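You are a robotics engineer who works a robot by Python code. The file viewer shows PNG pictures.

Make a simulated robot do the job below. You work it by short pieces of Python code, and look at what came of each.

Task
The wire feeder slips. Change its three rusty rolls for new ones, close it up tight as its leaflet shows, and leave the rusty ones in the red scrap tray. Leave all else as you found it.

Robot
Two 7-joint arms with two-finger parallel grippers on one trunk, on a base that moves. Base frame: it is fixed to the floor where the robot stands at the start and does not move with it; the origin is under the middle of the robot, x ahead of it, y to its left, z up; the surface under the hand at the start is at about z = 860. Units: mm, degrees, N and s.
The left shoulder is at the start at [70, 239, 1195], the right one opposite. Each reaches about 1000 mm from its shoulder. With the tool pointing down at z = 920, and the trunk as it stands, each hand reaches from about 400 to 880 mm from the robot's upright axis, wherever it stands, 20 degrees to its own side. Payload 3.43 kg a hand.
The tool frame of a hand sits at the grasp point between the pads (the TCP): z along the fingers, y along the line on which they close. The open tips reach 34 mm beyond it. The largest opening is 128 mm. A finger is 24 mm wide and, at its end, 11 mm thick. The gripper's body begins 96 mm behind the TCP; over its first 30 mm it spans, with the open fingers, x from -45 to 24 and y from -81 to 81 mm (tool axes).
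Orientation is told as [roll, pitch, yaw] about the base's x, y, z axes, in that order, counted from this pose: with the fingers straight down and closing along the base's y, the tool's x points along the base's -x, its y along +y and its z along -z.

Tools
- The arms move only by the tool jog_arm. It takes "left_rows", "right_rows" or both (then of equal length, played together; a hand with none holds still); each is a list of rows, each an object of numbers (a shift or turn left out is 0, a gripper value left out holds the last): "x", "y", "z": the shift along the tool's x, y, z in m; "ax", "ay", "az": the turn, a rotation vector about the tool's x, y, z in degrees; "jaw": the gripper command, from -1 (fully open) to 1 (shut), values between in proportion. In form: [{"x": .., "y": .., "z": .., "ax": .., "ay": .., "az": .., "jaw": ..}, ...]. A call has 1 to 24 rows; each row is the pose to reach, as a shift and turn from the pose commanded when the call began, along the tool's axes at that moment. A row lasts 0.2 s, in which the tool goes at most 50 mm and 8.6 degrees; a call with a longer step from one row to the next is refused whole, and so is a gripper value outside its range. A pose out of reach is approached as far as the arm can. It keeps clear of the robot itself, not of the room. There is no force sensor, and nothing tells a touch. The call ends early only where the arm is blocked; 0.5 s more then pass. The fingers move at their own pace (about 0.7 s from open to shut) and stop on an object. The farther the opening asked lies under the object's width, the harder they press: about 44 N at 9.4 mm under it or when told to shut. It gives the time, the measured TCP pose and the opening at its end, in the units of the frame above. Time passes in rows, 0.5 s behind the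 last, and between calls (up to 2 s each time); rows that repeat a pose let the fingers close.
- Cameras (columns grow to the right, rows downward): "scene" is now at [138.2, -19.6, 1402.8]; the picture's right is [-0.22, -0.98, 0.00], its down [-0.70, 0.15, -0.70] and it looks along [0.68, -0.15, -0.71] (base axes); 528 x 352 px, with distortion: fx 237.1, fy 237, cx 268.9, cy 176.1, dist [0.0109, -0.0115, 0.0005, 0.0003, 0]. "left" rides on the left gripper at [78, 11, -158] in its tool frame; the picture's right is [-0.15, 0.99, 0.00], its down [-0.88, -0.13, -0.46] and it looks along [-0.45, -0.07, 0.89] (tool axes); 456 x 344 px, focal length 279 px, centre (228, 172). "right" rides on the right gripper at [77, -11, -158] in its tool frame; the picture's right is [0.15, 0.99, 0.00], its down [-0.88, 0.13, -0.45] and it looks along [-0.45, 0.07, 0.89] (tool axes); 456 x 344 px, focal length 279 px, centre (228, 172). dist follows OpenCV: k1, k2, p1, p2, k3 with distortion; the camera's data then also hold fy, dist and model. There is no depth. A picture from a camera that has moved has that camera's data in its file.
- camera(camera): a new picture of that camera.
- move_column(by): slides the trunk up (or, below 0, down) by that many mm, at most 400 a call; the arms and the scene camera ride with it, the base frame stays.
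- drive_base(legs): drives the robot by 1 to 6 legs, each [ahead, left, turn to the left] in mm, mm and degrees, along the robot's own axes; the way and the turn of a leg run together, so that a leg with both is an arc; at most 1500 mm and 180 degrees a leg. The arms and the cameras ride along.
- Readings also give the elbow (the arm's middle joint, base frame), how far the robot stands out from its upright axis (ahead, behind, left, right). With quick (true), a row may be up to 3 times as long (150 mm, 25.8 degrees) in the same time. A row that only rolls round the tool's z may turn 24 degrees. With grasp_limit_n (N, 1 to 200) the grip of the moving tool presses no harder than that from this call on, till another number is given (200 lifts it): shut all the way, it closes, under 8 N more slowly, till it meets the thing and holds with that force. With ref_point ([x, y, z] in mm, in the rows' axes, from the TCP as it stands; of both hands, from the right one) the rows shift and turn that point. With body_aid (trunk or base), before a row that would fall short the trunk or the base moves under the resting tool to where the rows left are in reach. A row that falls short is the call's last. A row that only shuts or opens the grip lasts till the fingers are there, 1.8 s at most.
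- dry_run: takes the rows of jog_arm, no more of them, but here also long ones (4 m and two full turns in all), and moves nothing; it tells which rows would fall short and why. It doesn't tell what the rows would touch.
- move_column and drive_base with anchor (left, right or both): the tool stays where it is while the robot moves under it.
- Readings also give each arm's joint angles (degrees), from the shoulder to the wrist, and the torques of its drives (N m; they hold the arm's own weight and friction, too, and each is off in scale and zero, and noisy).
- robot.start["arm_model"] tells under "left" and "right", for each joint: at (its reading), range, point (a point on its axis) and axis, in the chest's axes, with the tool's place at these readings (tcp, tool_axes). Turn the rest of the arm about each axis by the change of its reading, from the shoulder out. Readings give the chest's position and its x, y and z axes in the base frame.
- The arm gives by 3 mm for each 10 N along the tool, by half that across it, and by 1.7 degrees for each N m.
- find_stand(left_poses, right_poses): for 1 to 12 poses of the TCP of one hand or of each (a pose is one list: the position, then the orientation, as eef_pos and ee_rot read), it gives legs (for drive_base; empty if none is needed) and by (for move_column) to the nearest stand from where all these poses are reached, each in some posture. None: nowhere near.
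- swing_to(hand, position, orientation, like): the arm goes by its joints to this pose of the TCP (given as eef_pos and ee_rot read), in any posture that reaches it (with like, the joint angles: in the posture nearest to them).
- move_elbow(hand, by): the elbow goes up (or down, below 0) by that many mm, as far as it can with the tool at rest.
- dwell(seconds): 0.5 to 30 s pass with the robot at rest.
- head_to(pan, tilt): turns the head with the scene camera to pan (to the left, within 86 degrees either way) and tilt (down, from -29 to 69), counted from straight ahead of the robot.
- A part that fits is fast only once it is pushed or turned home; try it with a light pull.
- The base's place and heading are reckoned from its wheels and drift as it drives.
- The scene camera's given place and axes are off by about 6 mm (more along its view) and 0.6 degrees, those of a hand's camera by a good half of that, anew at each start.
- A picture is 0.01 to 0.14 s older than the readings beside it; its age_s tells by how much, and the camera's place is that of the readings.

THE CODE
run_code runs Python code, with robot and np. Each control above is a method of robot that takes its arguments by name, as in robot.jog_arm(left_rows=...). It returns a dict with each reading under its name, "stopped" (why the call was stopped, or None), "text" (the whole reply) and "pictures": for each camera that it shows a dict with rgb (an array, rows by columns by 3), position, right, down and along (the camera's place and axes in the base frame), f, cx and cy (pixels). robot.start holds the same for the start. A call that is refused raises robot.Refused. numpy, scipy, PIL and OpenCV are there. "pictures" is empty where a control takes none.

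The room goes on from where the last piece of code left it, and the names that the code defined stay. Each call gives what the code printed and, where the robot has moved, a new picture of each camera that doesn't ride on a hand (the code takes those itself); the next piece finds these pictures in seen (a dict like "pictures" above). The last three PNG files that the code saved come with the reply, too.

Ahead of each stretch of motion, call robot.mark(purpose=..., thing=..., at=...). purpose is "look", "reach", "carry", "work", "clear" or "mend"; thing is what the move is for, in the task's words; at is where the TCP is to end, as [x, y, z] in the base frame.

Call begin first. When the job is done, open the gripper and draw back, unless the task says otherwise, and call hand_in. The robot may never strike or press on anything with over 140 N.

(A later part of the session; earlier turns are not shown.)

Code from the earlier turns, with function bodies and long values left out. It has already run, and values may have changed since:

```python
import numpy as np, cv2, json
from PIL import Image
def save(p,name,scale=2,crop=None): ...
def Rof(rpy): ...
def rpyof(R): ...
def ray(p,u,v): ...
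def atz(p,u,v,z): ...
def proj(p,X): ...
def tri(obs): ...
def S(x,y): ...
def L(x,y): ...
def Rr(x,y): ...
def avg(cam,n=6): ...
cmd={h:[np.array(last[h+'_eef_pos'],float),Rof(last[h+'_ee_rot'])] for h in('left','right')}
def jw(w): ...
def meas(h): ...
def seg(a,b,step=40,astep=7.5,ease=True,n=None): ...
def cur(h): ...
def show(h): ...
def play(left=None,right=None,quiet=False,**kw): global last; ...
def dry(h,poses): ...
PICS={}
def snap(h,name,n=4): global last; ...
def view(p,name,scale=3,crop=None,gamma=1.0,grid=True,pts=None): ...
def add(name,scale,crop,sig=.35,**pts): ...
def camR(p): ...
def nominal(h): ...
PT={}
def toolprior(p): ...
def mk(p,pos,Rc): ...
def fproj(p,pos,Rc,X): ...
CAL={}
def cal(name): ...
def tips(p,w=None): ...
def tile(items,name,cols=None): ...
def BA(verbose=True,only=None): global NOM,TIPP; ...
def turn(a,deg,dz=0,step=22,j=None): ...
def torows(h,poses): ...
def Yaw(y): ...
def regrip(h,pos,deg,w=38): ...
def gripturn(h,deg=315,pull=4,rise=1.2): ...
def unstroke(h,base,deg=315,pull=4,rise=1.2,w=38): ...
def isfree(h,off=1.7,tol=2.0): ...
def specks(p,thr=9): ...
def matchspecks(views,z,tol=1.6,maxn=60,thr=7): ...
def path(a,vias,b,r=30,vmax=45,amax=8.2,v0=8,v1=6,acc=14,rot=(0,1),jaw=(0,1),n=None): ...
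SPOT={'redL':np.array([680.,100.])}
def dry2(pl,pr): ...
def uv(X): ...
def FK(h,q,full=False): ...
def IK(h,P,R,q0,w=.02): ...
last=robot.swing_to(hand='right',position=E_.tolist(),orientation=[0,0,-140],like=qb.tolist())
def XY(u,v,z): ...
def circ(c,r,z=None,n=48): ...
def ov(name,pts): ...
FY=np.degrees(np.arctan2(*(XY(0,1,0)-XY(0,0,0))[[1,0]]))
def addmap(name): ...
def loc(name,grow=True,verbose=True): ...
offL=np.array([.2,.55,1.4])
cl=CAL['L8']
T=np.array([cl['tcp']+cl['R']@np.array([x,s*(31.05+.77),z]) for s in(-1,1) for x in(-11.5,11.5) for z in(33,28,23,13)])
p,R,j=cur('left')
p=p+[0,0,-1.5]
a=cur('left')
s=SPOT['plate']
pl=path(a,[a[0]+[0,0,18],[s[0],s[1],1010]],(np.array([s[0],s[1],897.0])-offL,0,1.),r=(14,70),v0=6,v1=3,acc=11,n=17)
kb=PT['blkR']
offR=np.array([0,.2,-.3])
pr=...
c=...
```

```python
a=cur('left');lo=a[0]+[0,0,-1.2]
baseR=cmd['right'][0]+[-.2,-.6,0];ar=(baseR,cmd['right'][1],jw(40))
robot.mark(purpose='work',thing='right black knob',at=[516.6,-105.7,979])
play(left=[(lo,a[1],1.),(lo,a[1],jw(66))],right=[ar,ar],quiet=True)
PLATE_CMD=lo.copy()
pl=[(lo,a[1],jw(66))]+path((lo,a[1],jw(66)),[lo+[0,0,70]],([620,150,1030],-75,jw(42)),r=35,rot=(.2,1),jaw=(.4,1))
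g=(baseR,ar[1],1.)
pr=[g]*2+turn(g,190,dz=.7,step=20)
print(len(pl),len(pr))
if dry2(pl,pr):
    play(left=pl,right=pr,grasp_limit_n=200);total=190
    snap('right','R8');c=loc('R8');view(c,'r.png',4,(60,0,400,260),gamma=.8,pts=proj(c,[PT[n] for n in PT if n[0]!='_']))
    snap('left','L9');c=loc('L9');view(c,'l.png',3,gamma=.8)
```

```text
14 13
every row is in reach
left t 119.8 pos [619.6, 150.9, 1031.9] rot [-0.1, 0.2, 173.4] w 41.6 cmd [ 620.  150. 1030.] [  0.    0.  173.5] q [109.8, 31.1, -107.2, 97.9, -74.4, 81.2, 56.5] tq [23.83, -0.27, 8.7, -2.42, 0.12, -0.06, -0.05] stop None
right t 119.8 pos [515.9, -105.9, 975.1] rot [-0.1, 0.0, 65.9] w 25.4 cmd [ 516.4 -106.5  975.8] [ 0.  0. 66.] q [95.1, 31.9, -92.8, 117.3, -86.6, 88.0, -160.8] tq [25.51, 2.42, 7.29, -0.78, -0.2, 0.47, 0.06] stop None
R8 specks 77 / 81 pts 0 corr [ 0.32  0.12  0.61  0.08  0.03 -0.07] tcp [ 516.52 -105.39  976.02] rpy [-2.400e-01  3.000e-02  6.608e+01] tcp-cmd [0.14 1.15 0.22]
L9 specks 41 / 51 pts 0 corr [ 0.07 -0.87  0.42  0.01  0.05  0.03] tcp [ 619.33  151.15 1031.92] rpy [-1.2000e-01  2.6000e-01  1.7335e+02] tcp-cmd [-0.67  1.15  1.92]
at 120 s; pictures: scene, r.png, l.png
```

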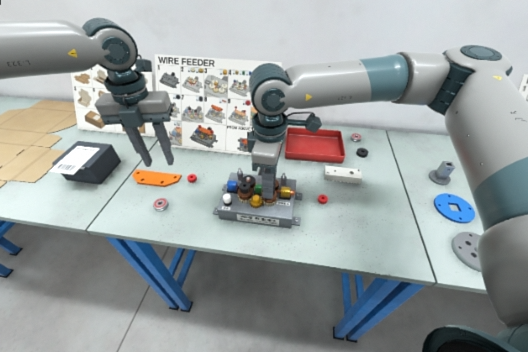

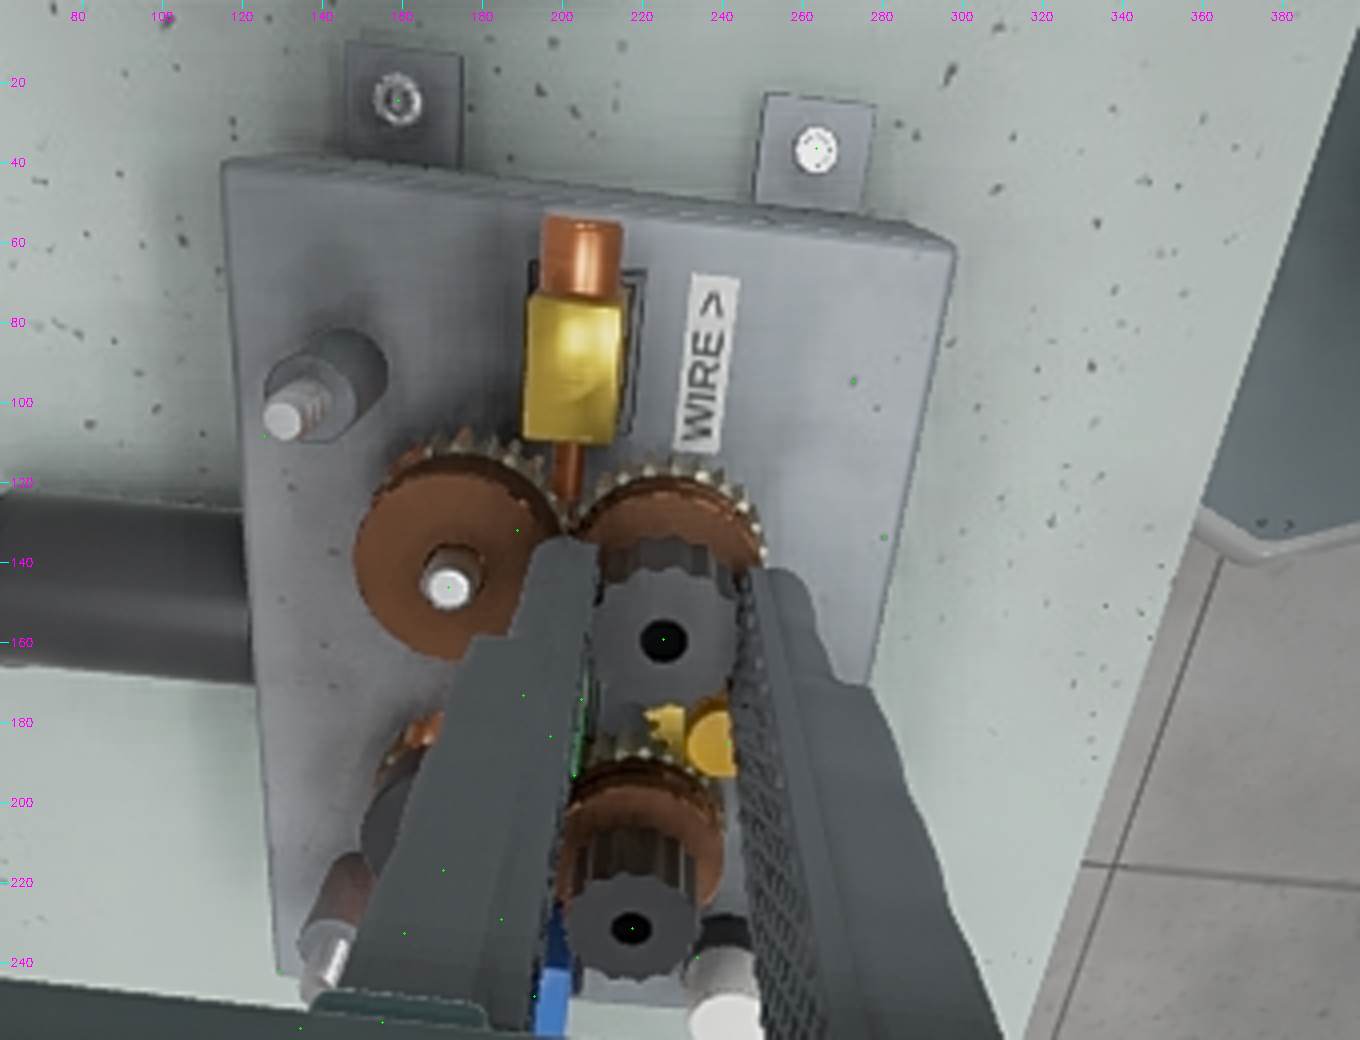

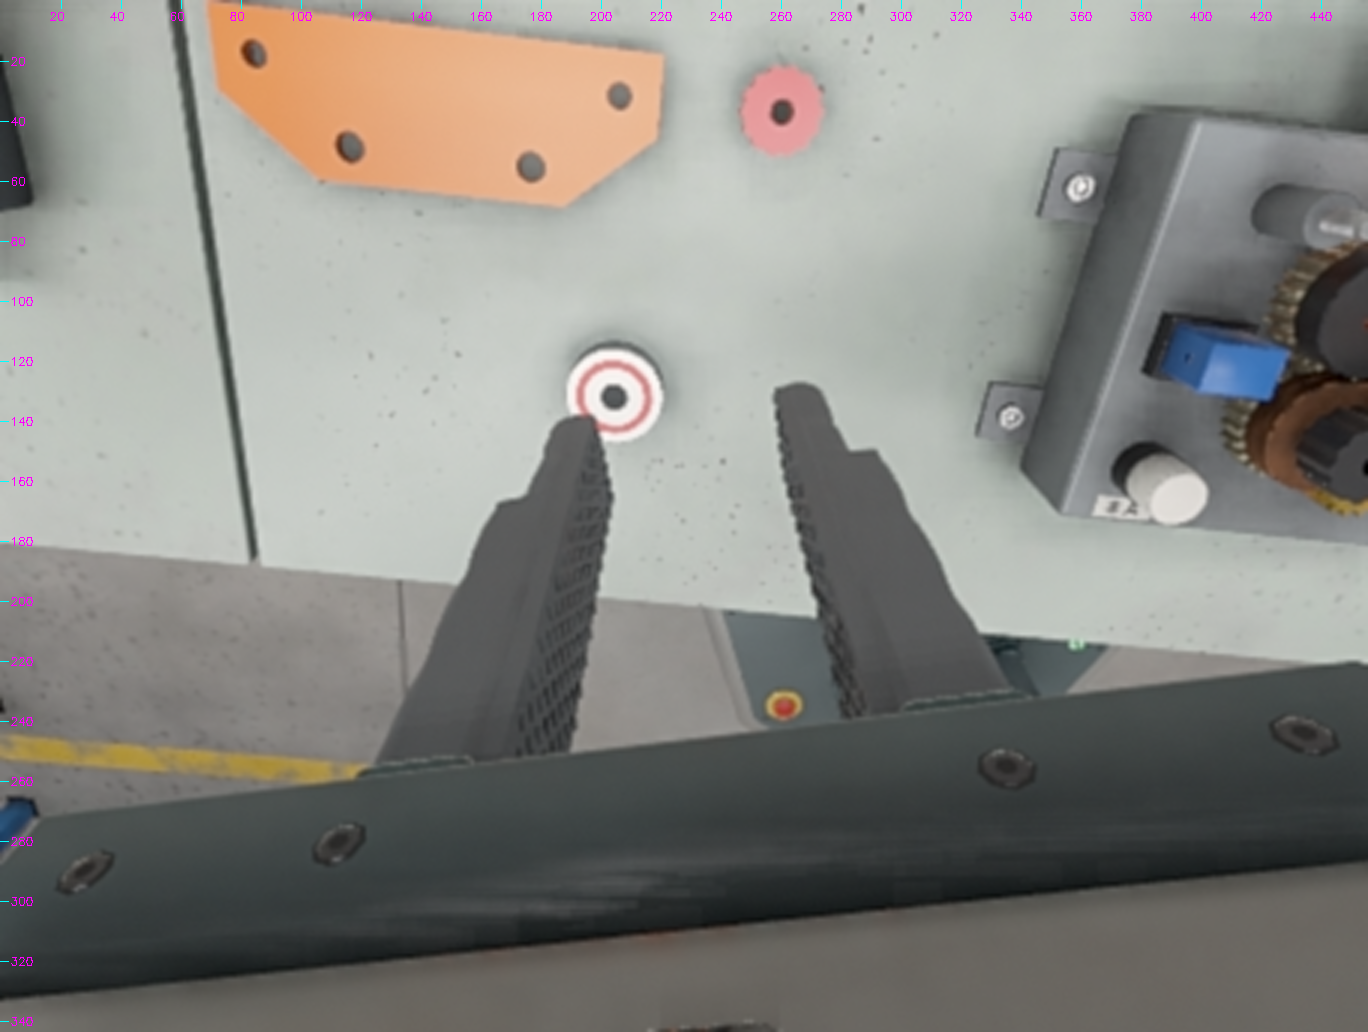

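```python
for i in range(4):
    zb=total/360*1.25
    play(right=regrip('right',baseR+[0,0,zb],-329),quiet=True)
    gripturn('right',329,pull=4,rise=1.15);total+=329
    print('total',total)
    if isfree('right',-.1) or last['stopped']:break
snap('right','R9');c=loc('R9');view(c,'r.png',6,(140,80,300,240),gamma=.7,pts=proj(c,[PT[n] for n in PT if n[0]!='_']));print(zb)
```

```text
right t 127.9 pos [515.8, -106.1, 976.1] rot [0.2, 0.0, 66.2] w 24.2 cmd [ 516.4 -106.5  980.9] [ 0.  0. 66.] q [94.6, 32.0, -92.3, 117.2, -86.5, 88.3, -161.1] tq [30.17, 2.0, 11.65, -2.06, -0.92, 0.04, -0.03] stop None
dz 1.8 dtq [ 5.6  0.8  3.6 -0.9 -0.7  0.2 -0.1]
total 519
z 976.0 lag 4.8
right t 136.2 pos [516.5, -105.6, 978.3] rot [0.1, 0.1, 66.1] w 26.0 cmd [ 516.4 -106.5  982.1] [ 0.  0. 66.] q [93.2, 32.0, -90.8, 117.2, -87.3, 89.6, -160.9] tq [30.35, 2.02, 11.83, -1.28, -0.29, 0.0, -0.03] stop None
dz 1.8 dtq [ 6.2  1.7  4.4  0.2 -0.1  0.1 -0. ]
total 848
z 978.3 lag 3.7
right t 144.4 pos [516.6, -107.2, 978.2] rot [0.1, 0.2, 66.1] w 25.8 cmd [ 516.4 -106.5  983.2] [ 0.  0. 66.] q [94.1, 32.0, -90.9, 117.2, -86.5, 89.6, -161.0] tq [30.27, 1.86, 11.62, -2.19, -0.96, 0.13, -0.04] stop None
dz 0.3 dtq [ 5.1  1.5  3.6 -0.8 -0.9  0.1  0. ]
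total 1177
z 978.6 lag 4.5
right t 152.7 pos [516.6, -106.7, 983.3] rot [-0.2, 0.1, 66.1] w 24.2 cmd [ 516.4 -106.5  984.3] [ 0.  0. 66.] q [93.3, 32.0, -89.1, 117.1, -86.7, 91.2, -161.0] tq [25.31, 1.01, 7.59, -0.57, -0.14, -0.07, -0.04] stop None
dz 5.1 dtq [-0.   0.6 -0.   1.  -0.1 -0.  -0. ]
total 1506
z 983.4 lag 0.8
R9 specks 81 / 81 pts 0 corr [ 0.15 -0.35  0.42  0.01 -0.03 -0.05] tcp [ 516.62 -106.7   983.82] rpy [-0.17  0.11 66.15] tcp-cmd [ 0.24 -0.15 -0.51]
4.086805555555555
at 153 s; pictures: scene, r.png
```

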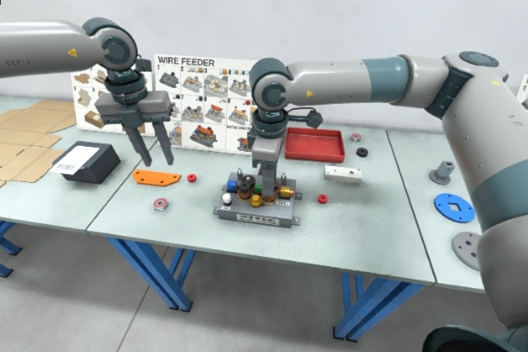

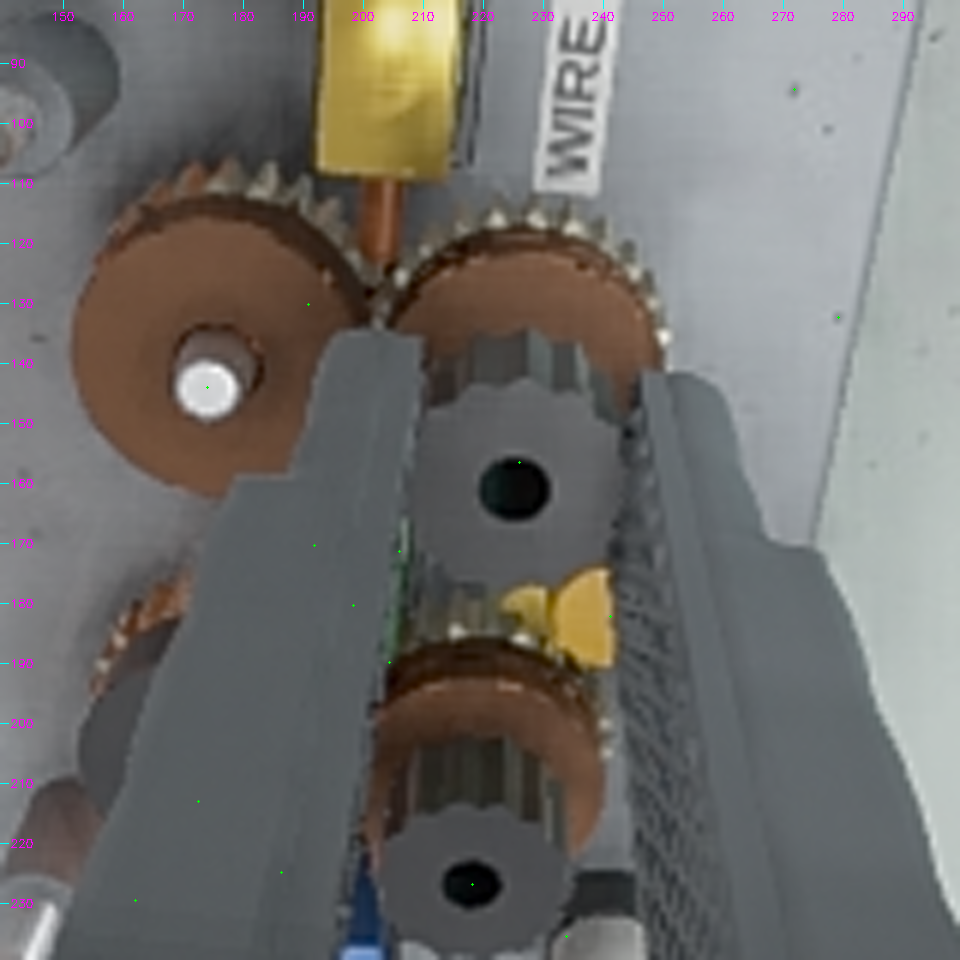

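```python
a=cur('right');s=SPOT['blkR']
pr=path(a,[a[0]+[0,0,32],[s[0],s[1],1018]],([s[0],s[1],902.9],-20,1.),r=(16,60),v0=6,v1=3,acc=11,rot=(.2,.9),n=15)
kb=PT['blkL'];offL=np.array([.2,.5,1.4])
pl=path(cur('left'),[[kb[0],kb[1],1030]],(np.array([kb[0],kb[1],974.8])-offL,-96,jw(40)),r=40,v0=3,acc=4,v1=4,rot=(0,.9),n=15)
print(len(pl),len(pr))
robot.mark(purpose='carry',thing='right black knob',at=[float(s[0]),float(s[1]),903])
if dry2(pl,pr):
    play(left=pl,right=pr)
    snap('right','g9');c=loc('g9');view(c,'r.png',5,(140,80,300,220),gamma=.8)
    snap('left','L10');c=loc('L10');view(c,'l.png',4,(60,0,400,260),gamma=.8,pts=proj(c,[PT[n] for n in PT if n[0]!='_']))
    print(c['R'].T@(PT['blkL']-c['tcp']),PT['blkL']-c['tcp'])
```

```text
16 15
every row is in reach
left t 157.0 pos [540.1, -46.2, 974.6] rot [-0.2, -0.2, 77.8] w 40.8 cmd [539.7 -46.7 973.4] [ 0.   0.  77.5] q [100.1, 10.6, -100.0, 100.3, -81.9, 80.4, -14.2] tq [24.15, 2.34, 9.26, -1.6, 0.04, -0.02, -0.01] stop None
right t 157.0 pos [491.7, -327.1, 903.6] rot [-0.1, 0.2, 46.1] w 24.2 cmd [ 489.4 -327.1  902.9] [ 0.  0. 46.] q [85.0, 62.3, -93.2, 123.4, -96.5, 85.0, -164.6] tq [18.54, 2.4, 7.34, 0.67, -0.13, -0.08, 0.05] stop None
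g9 specks 126 / 166 pts 0 corr [-0.13  0.03 -0.57  0.03 -0.14 -0.01] tcp [ 490.35 -326.9   903.11] rpy [-1.500e-01  2.000e-02  4.612e+01] tcp-cmd [0.92 0.23 0.21]
L10 specks 34 / 36 pts 0 corr [-0.48 -0.65  0.21  0.04  0.06  0.03] tcp [540.1  -45.63 974.78] rpy [-0.14 -0.08 77.67] tcp-cmd [0.4  1.09 1.38]
[ 0.65156402  0.12183617 20.42152552] [ -0.20391986  -0.59381488 -20.42263169]
at 157 s; pictures: scene, r.png, l.png
```

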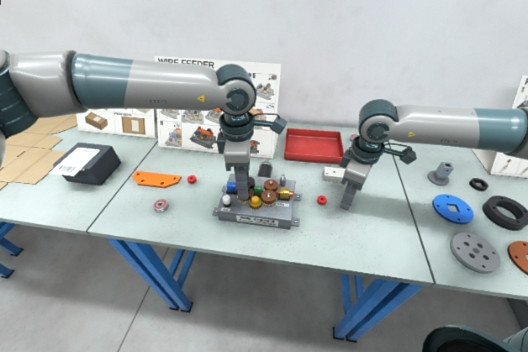

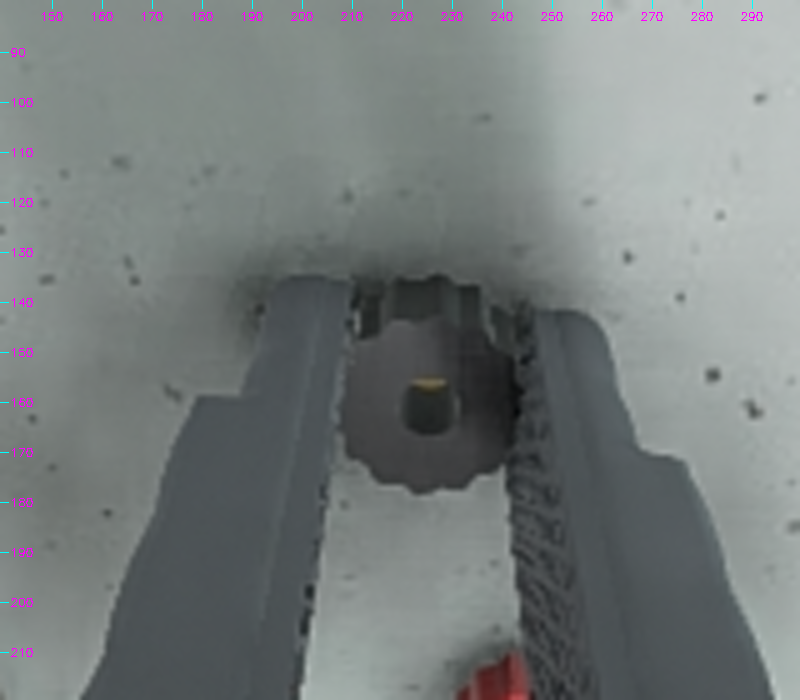

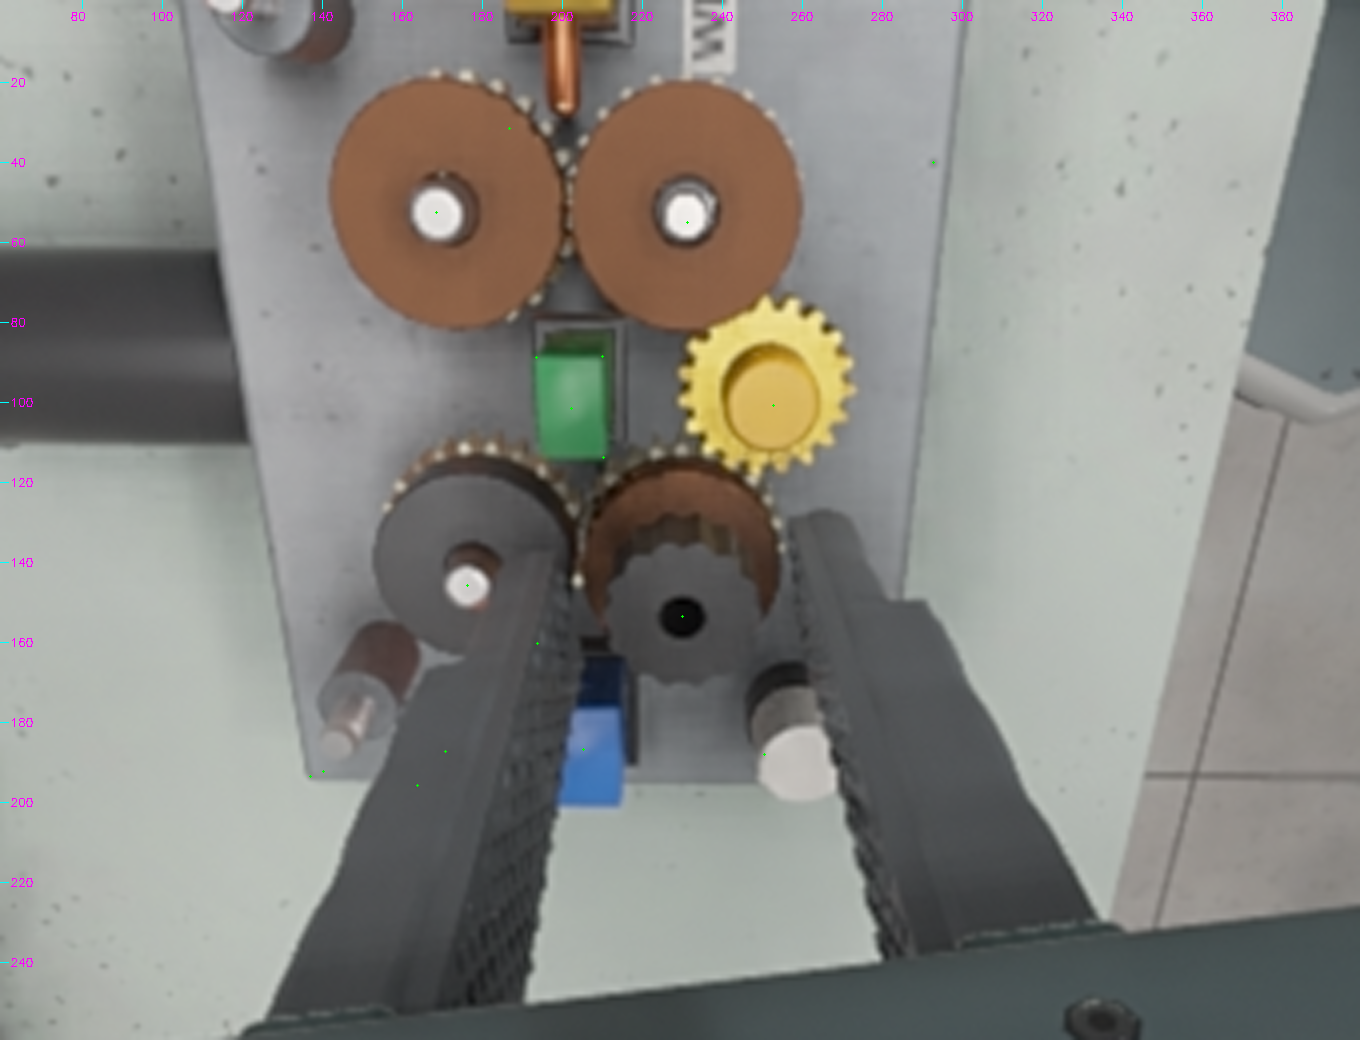

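```python
a=cur('right');lo=a[0]+[0,0,-.5];BLKR_CMD=lo.copy()
pr=[(lo,a[1],jw(44))]*2+path((lo,a[1],jw(44)),[lo+[0,0,70]],([530,-310,1030],-67.5,jw(46)),r=35,rot=(.15,1))
baseL=cmd['left'][0]+[-.2,-.5,0];g=(baseL,cmd['left'][1],1.)
pl=[(baseL,g[1],jw(36)),g,g]+turn(g,182,dz=.7,step=20)
robot.mark(purpose='work',thing='left black knob',at=[540,-46,979])
if dry2(pl,pr):
    play(left=pl,right=pr);total=182
    snap('left','L11',4)
    for i in range(4):
        zb=total/360*1.25
        play(left=regrip('left',baseL+[0,0,zb],-329),quiet=True)
        if i==0:snap('left','L12',4)
        gripturn('left',329,pull=4 if i==3 else 0,rise=1.15);total+=329
        if last['stopped']:break
    print(total,isfree('left',1.4),zb)
    snap('left','L13');c=loc('L13');view(c,'l.png',6,(140,80,300,240),gamma=.7,pts=proj(c,[PT[n] for n in PT if n[0]!='_']))
```

```text
every row is in reach
left t 160.7 pos [540.2, -47.3, 975.0] rot [0.1, -0.1, -100.6] w 25.6 cmd [539.5 -47.2 974.1] [   0.     0.  -100.5] q [110.4, 7.6, -113.2, 100.3, -72.6, 67.2, 164.6] tq [24.48, 3.65, 7.51, -3.25, 0.03, 0.28, 0.13] stop None
right t 160.7 pos [530.6, -310.2, 1028.7] rot [0.0, 0.2, -21.4] w 45.5 cmd [ 530. -310. 1030.] [  0.    0.  -21.5] q [97.4, 56.8, -88.0, 116.1, -82.9, 95.6, -99.0] tq [20.76, -0.34, 8.02, -1.05, -0.07, -0.05, -0.05] stop None
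left t 168.8 pos [539.7, -46.8, 976.6] rot [0.1, -0.2, -100.5] w 25.8 cmd [539.5 -47.2 975.2] [   0.     0.  -100.5] q [110.3, 7.8, -112.9, 100.4, -72.7, 67.5, 164.8] tq [24.21, 3.06, 7.34, -2.98, -0.14, 0.23, 0.09] stop None
dz 1.7 dtq [ 0.1  1.1 -1.5 -2.4 -0.2  0.2 -0. ]
left t 177.1 pos [541.0, -47.9, 977.4] rot [0.0, -0.1, -100.6] w 24.2 cmd [539.5 -47.2 976.3] [   0.     0.  -100.5] q [109.9, 8.0, -112.0, 100.3, -72.9, 68.4, 164.6] tq [24.4, 3.07, 7.58, -3.09, -0.08, 0.14, 0.14] stop None
dz 0.8 dtq [-0.1  1.3 -1.3 -1.2 -0.2  0.1  0.1]
left t 185.2 pos [540.8, -46.7, 980.8] rot [-0.1, 0.2, -100.5] w 25.6 cmd [539.5 -47.2 977.5] [   0.     0.  -100.5] q [110.2, 8.0, -111.7, 100.1, -72.6, 69.0, 164.5] tq [23.15, 3.05, 7.14, -3.01, -0.05, 0.2, -0.02] stop None
dz 1.6 dtq [-0.6  1.2 -2.4 -2.2 -0.2  0.1 -0.1]
left t 193.4 pos [539.9, -46.3, 984.7] rot [0.3, 0.1, -100.2] w 26.1 cmd [539.5 -47.2 982.6] [   0.     0.  -100.5] q [110.9, 7.9, -112.0, 100.5, -72.3, 68.6, 164.9] tq [24.37, 2.96, 8.63, -2.57, 0.13, 0.04, -0.02] stop None
dz 5.9 dtq [-0.2  1.5 -0.7 -1.7  0.1 -0.  -0. ]
z 984.9 lag -0.9
1498 True 4.059027777777778
L13 specks 54 / 57 pts 0 corr [ 0.51 -0.22 -1.2   0.04 -0.02  0.04] tcp [539.51 -46.16 983.73] rpy [ 2.600e-01  8.000e-02 -1.003e+02] tcp-cmd [0.02 1.06 1.12]
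at 193 s; pictures: scene, l.png
```

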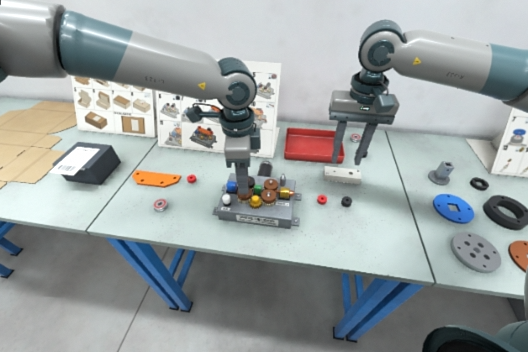

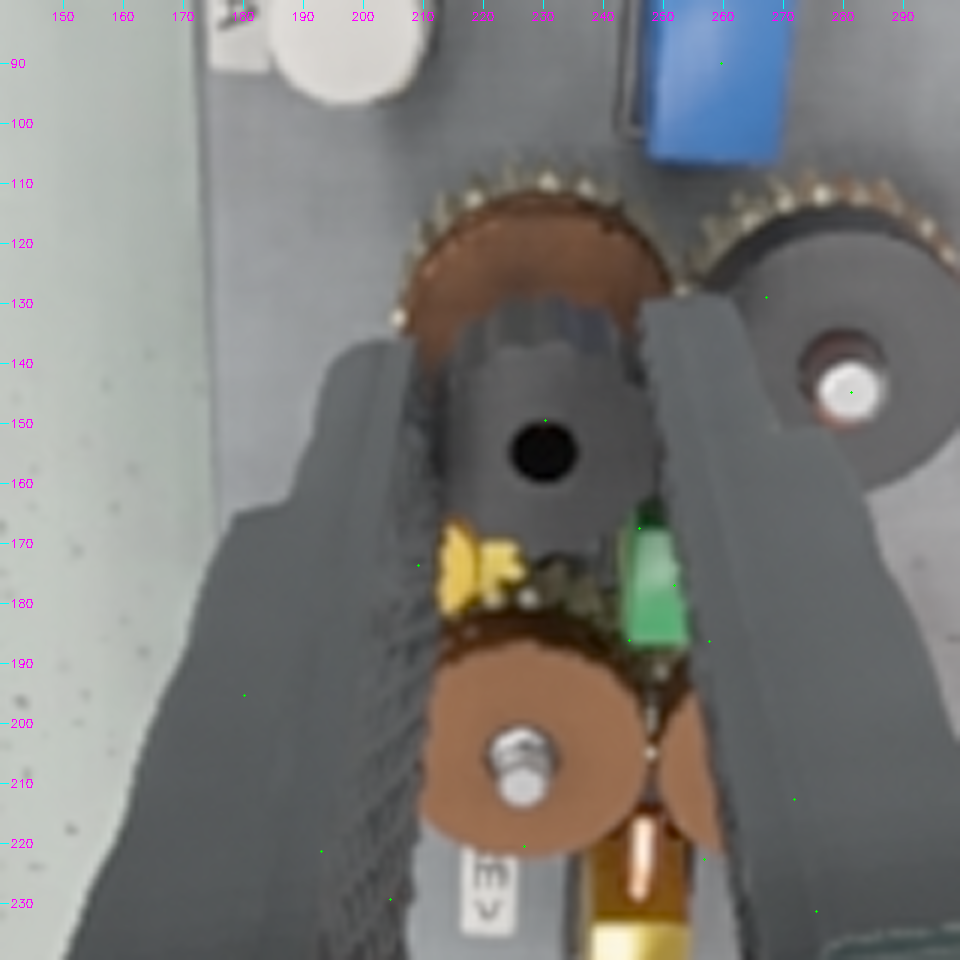

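```python
loc('L11');loc('L12')
def ortho(name,z,ur=(-95,95),vr=(-110,25),s=7,gamma=.75,grid=True):
    c=cal(name);U,Vv=np.meshgrid(np.arange(ur[0],ur[1],1/s),np.arange(vr[1],vr[0],-1/s))
    O=XY(0,0,z);eu=XY(1,0,z)-O;ev=XY(0,1,z)-O
    X=O+U.reshape(-1,1)*eu+Vv.reshape(-1,1)*ev
    px=fproj(c,c['position'],camR(c),X).astype(np.float32)
    im=cv2.remap((255*(np.clip(c['rgb'],0,255)/255)**gamma).astype(np.float32),px[:,0].reshape(U.shape),px[:,1].reshape(U.shape),cv2.INTER_CUBIC)
    im=np.clip(im,0,255).astype(np.uint8)
    if grid:
        for u in range(-400,400,10):
            if ur[0]<u<ur[1]:
                cv2.putText(im,str(u),(int((u-ur[0])*s)-10,12),0,.38,(255,0,255),1)
                for v in range(-400,400,10):
                    if vr[0]<v<vr[1]:cv2.circle(im,(int((u-ur[0])*s),int((vr[1]-v)*s)),1,(0,255,255),-1)
        for v in range(-400,400,10):
            if vr[0]<v<vr[1]:cv2.putText(im,str(v),(0,int((vr[1]-v)*s)+4),0,.38,(255,0,255),1)
    return im
for n,f in(('L10','a.png'),('L11','b.png'),('R8','c.png')):Image.fromarray(ortho(n,932.4)).save(f)
```

```text
L11 specks 53 / 56 pts 0 corr [-0.13 -0.65  0.06  0.07 -0.03 -0.01] tcp [539.77 -47.06 975.25] rpy [ 2.0000e-02 -1.4000e-01 -1.0061e+02] tcp-cmd [0.27 0.16 1.15]
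L12 specks 79 / 91 pts 0 corr [ 0.65  0.25  0.32  0.01 -0.03 -0.01] tcp [539.55 -46.55 975.14] rpy [ 6.000e-02 -2.900e-01 -6.956e+01] tcp-cmd [0.05 0.67 1.11]
at 193 s; pictures: a.png, b.png, c.png
```

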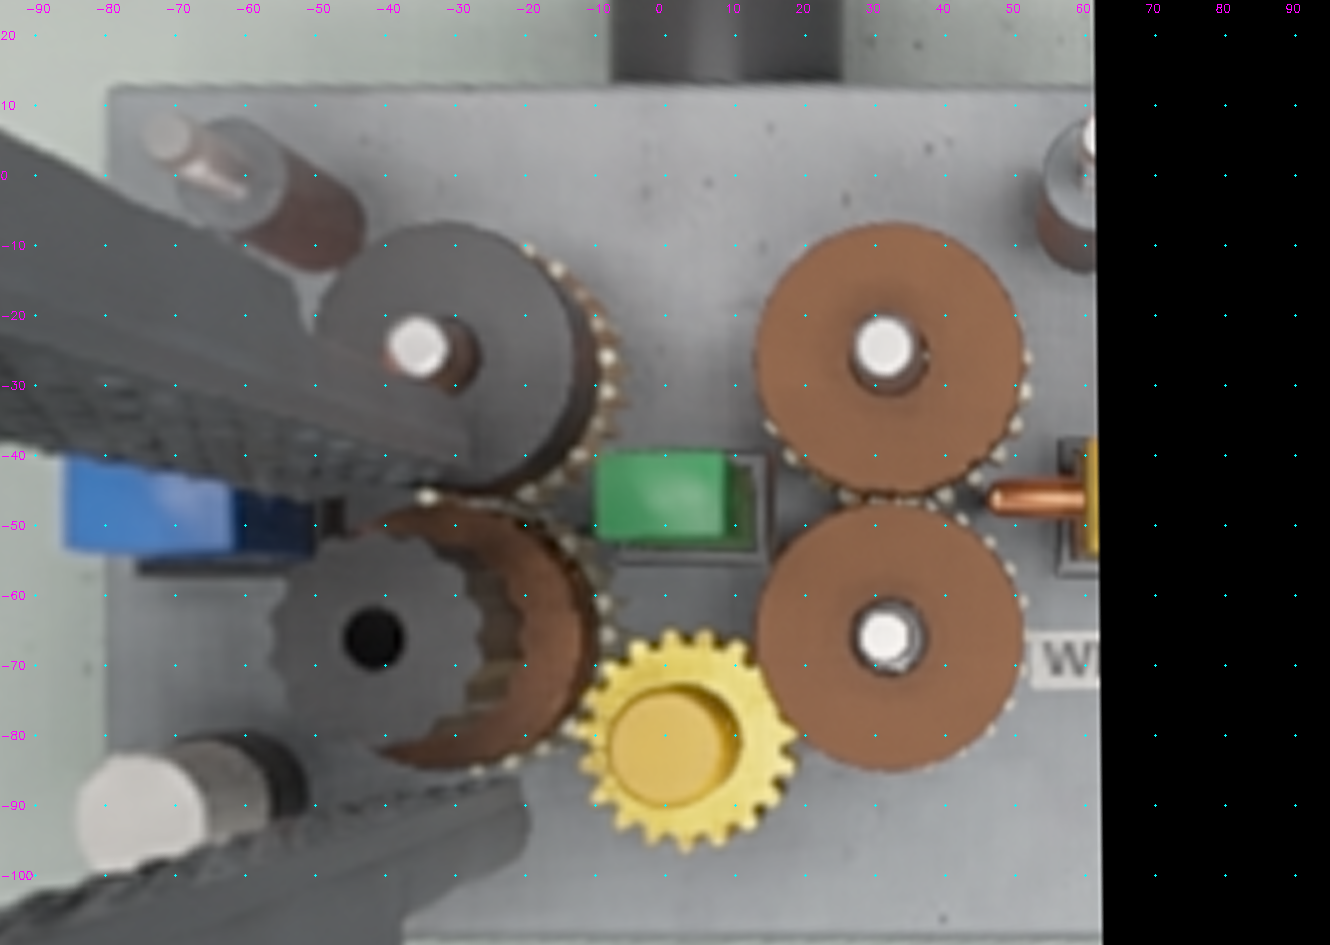

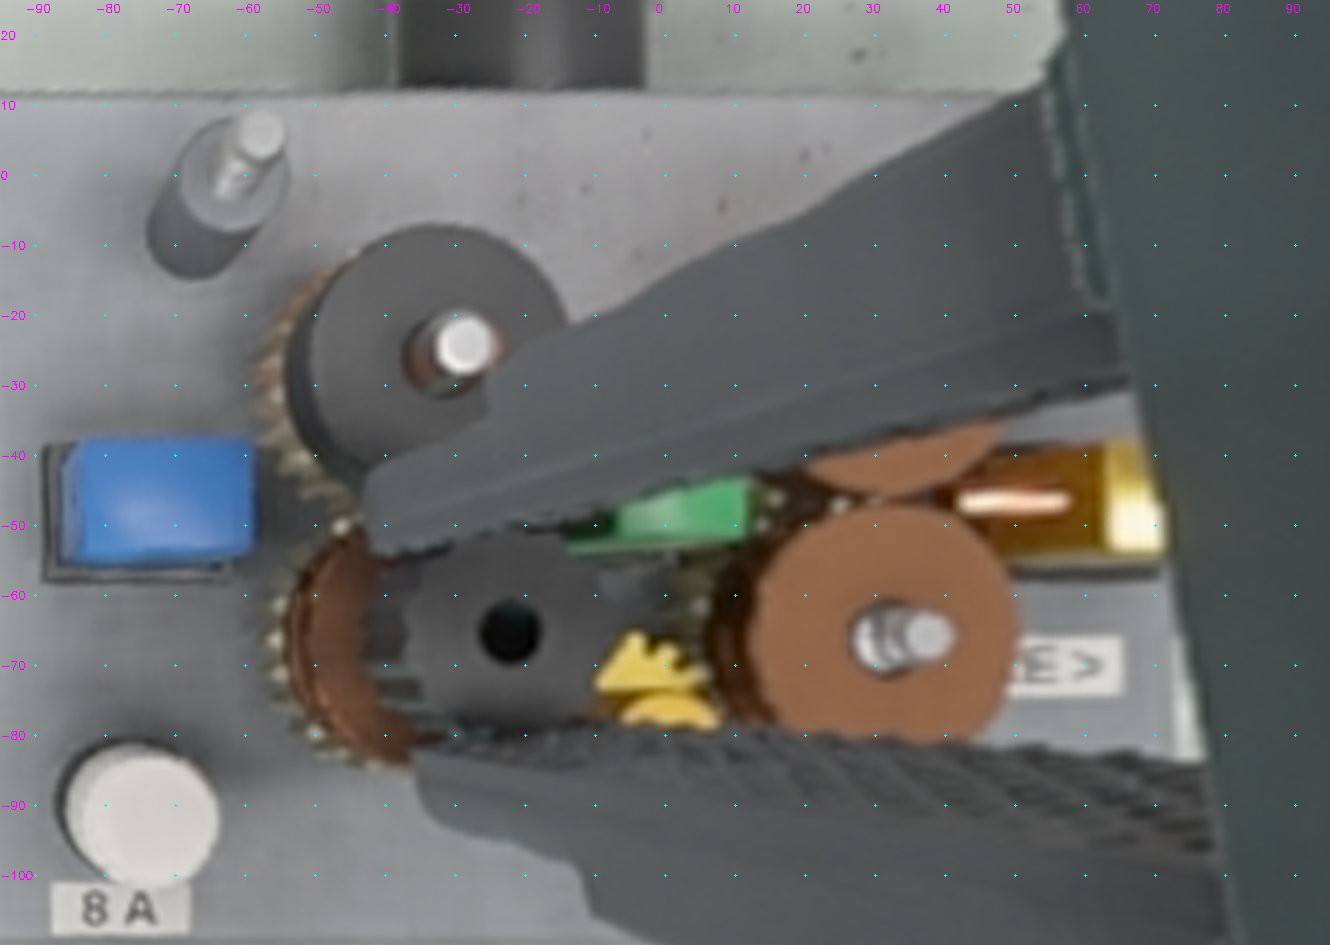

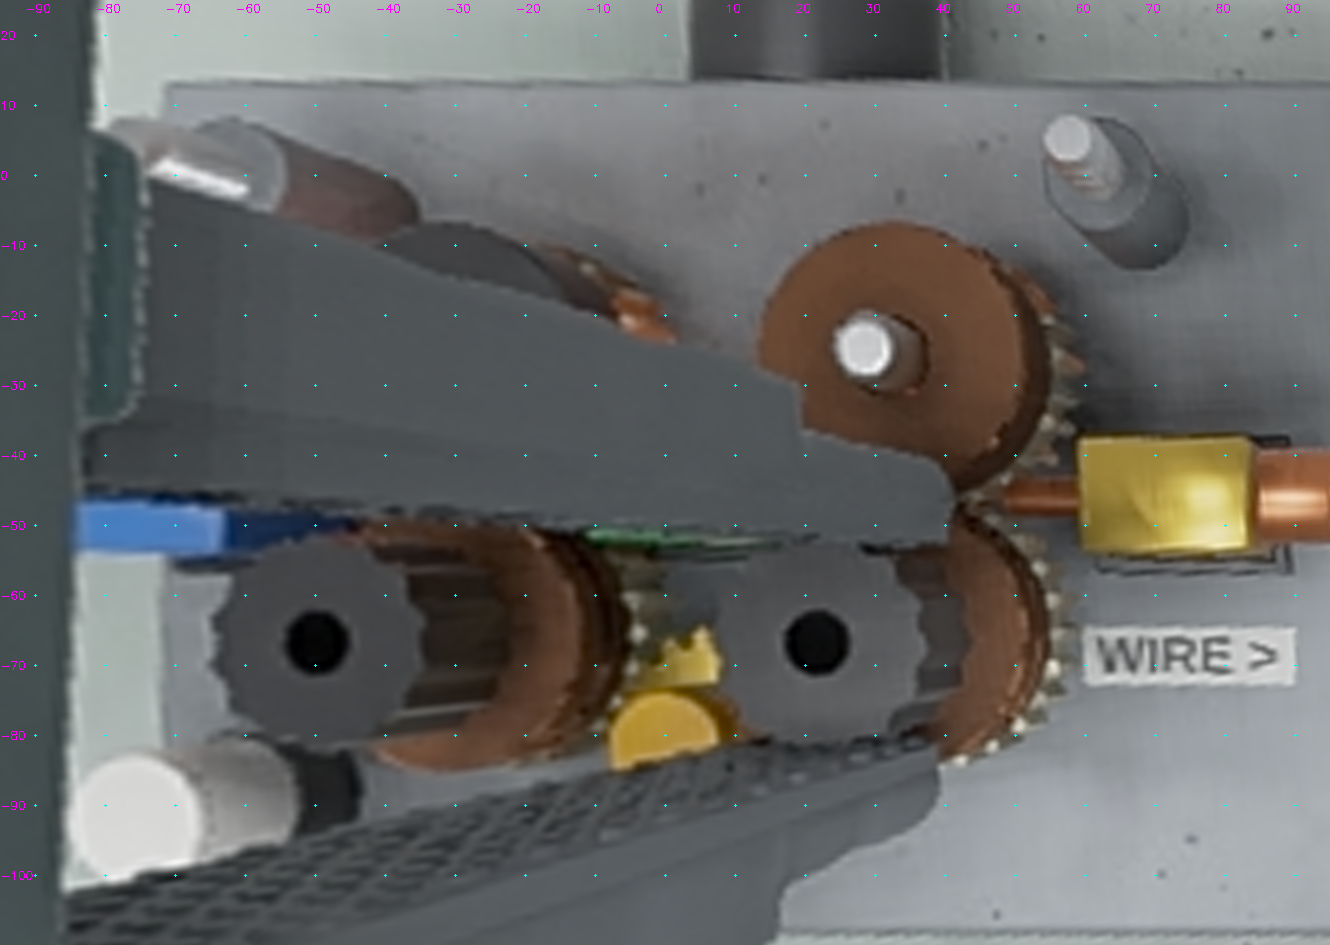

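```python
SPOT['blkL']=np.array([600.,103.])
a=cur('left');s=SPOT['blkL'];offL=np.array([.1,1.0,1.4])
pl=path(a,[a[0]+[0,0,32],[s[0],s[1],1018]],(np.array([s[0],s[1],902.9])-offL,0,1.),r=(16,60),v0=6,v1=3,acc=11,n=14)
offR=np.array([.3,.3,-.2])
EV=XY(0,1,0)-XY(0,0,0);EU=XY(1,0,0)-XY(0,0,0)
def at(k,z,du=0,dv=0): return np.array([PT[k][0],PT[k][1],z])+du*EU+dv*EV
G=at('axR',956,dv=3)
pr=path(cur('right'),[[G[0],G[1],1030]],(G-offR,Yaw(FY),jw(45)),r=35,v0=3,acc=6,v1=3,n=15)
print(len(pl),len(pr))
robot.mark(purpose='carry',thing='left black knob',at=[600,103,903])
if dry2(pl,pr):
    play(left=pl,right=pr)
    snap('left','g10');c=loc('g10');view(c,'l.png',5,(140,80,300,220),gamma=.8)
    snap('right','R10');c=loc('R10');view(c,'r.png',5,(90,20,370,240),gamma=.8,pts=ov('R10',[circ(PT['axR'],19.2,932.4),PT['axR']]))
    print(uv(c['tcp']))
```

```text
14 15
every row is in reach
left t 197.5 pos [600.9, 102.4, 904.9] rot [0.3, 0.1, -100.6] w 26.1 cmd [599.9 102.  901.5] [   0.     0.  -100.5] q [104.4, 23.5, -119.1, 100.5, -80.8, 65.0, 151.2] tq [23.59, 0.12, 8.6, -1.89, 0.02, 0.09, 0.06] stop None
right t 197.5 pos [557.4, -121.3, 956.0] rot [-0.1, 0.1, -21.3] w 45.5 cmd [ 556.2 -121.8  956.2] [  0.    0.  -21.5] q [91.4, 32.6, -91.7, 110.3, -89.3, 88.8, -81.0] tq [26.23, 1.43, 8.26, -0.32, -0.06, -0.09, 0.02] stop None
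g10 specks 75 / 98 pts 0 corr [ 0.01  0.47 -1.25  0.11 -0.02 -0.06] tcp [600.61 103.31 903.23] rpy [   0.17    0.12 -100.47] tcp-cmd [0.71 1.31 1.73]
R10 specks 86 / 92 pts 0 corr [-0.52  0.12 -0.27  0.06 -0.04 -0.02] tcp [ 556.67 -121.    956.3 ] rpy [ -0.2    0.11 -21.2 ] tcp-cmd [0.47 0.8  0.1 ]
[ 31.6 -23.  956.3]
at 197 s; pictures: scene, l.png, r.png
```

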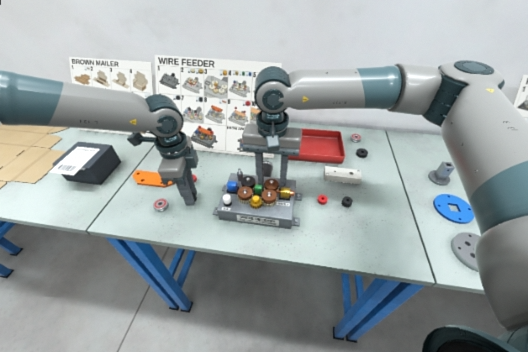

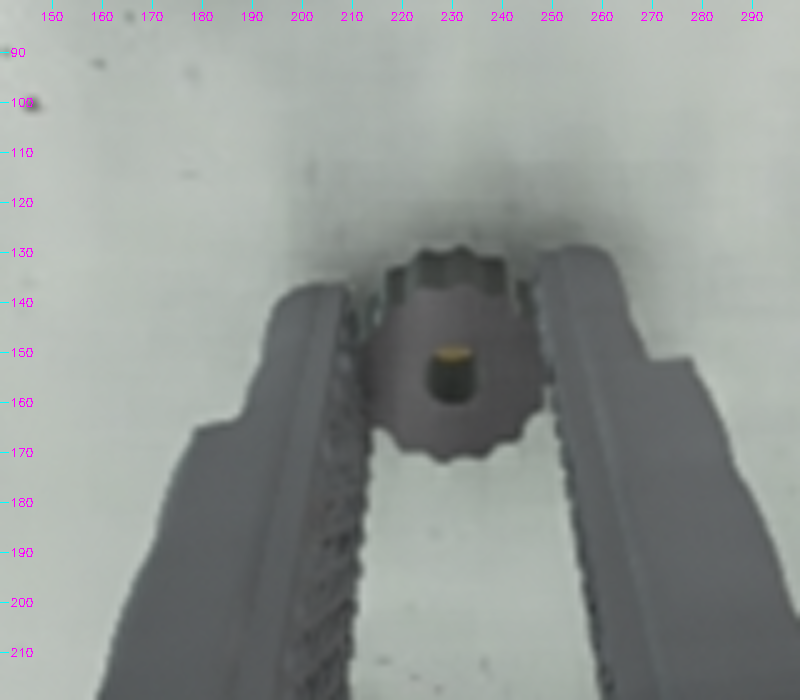

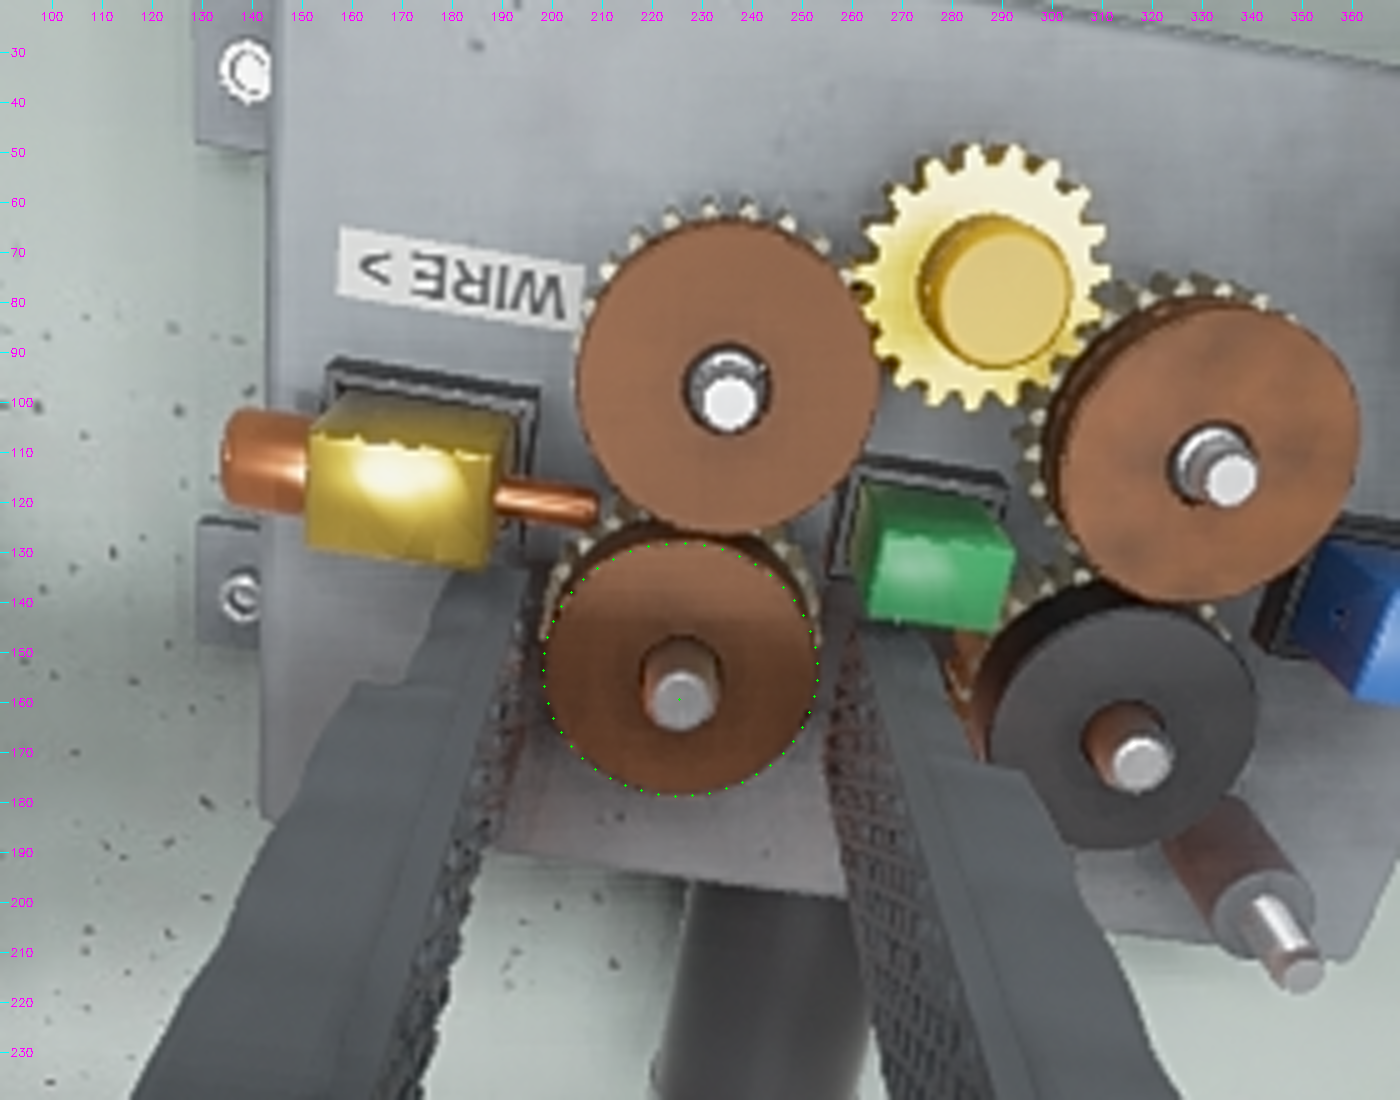

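```python
s2=snap('scene','S2',8)
a=ortho('R1',893,(60,330),(90,330),4);b=ortho('S2',893,(60,400),(90,330),4)
Image.fromarray(a).save('a.png');Image.fromarray(b).save('b.png')
view(s2,'c.png',8,(255,55,385,190))
```

```text
at 197 s; pictures: a.png, b.png, c.png
```

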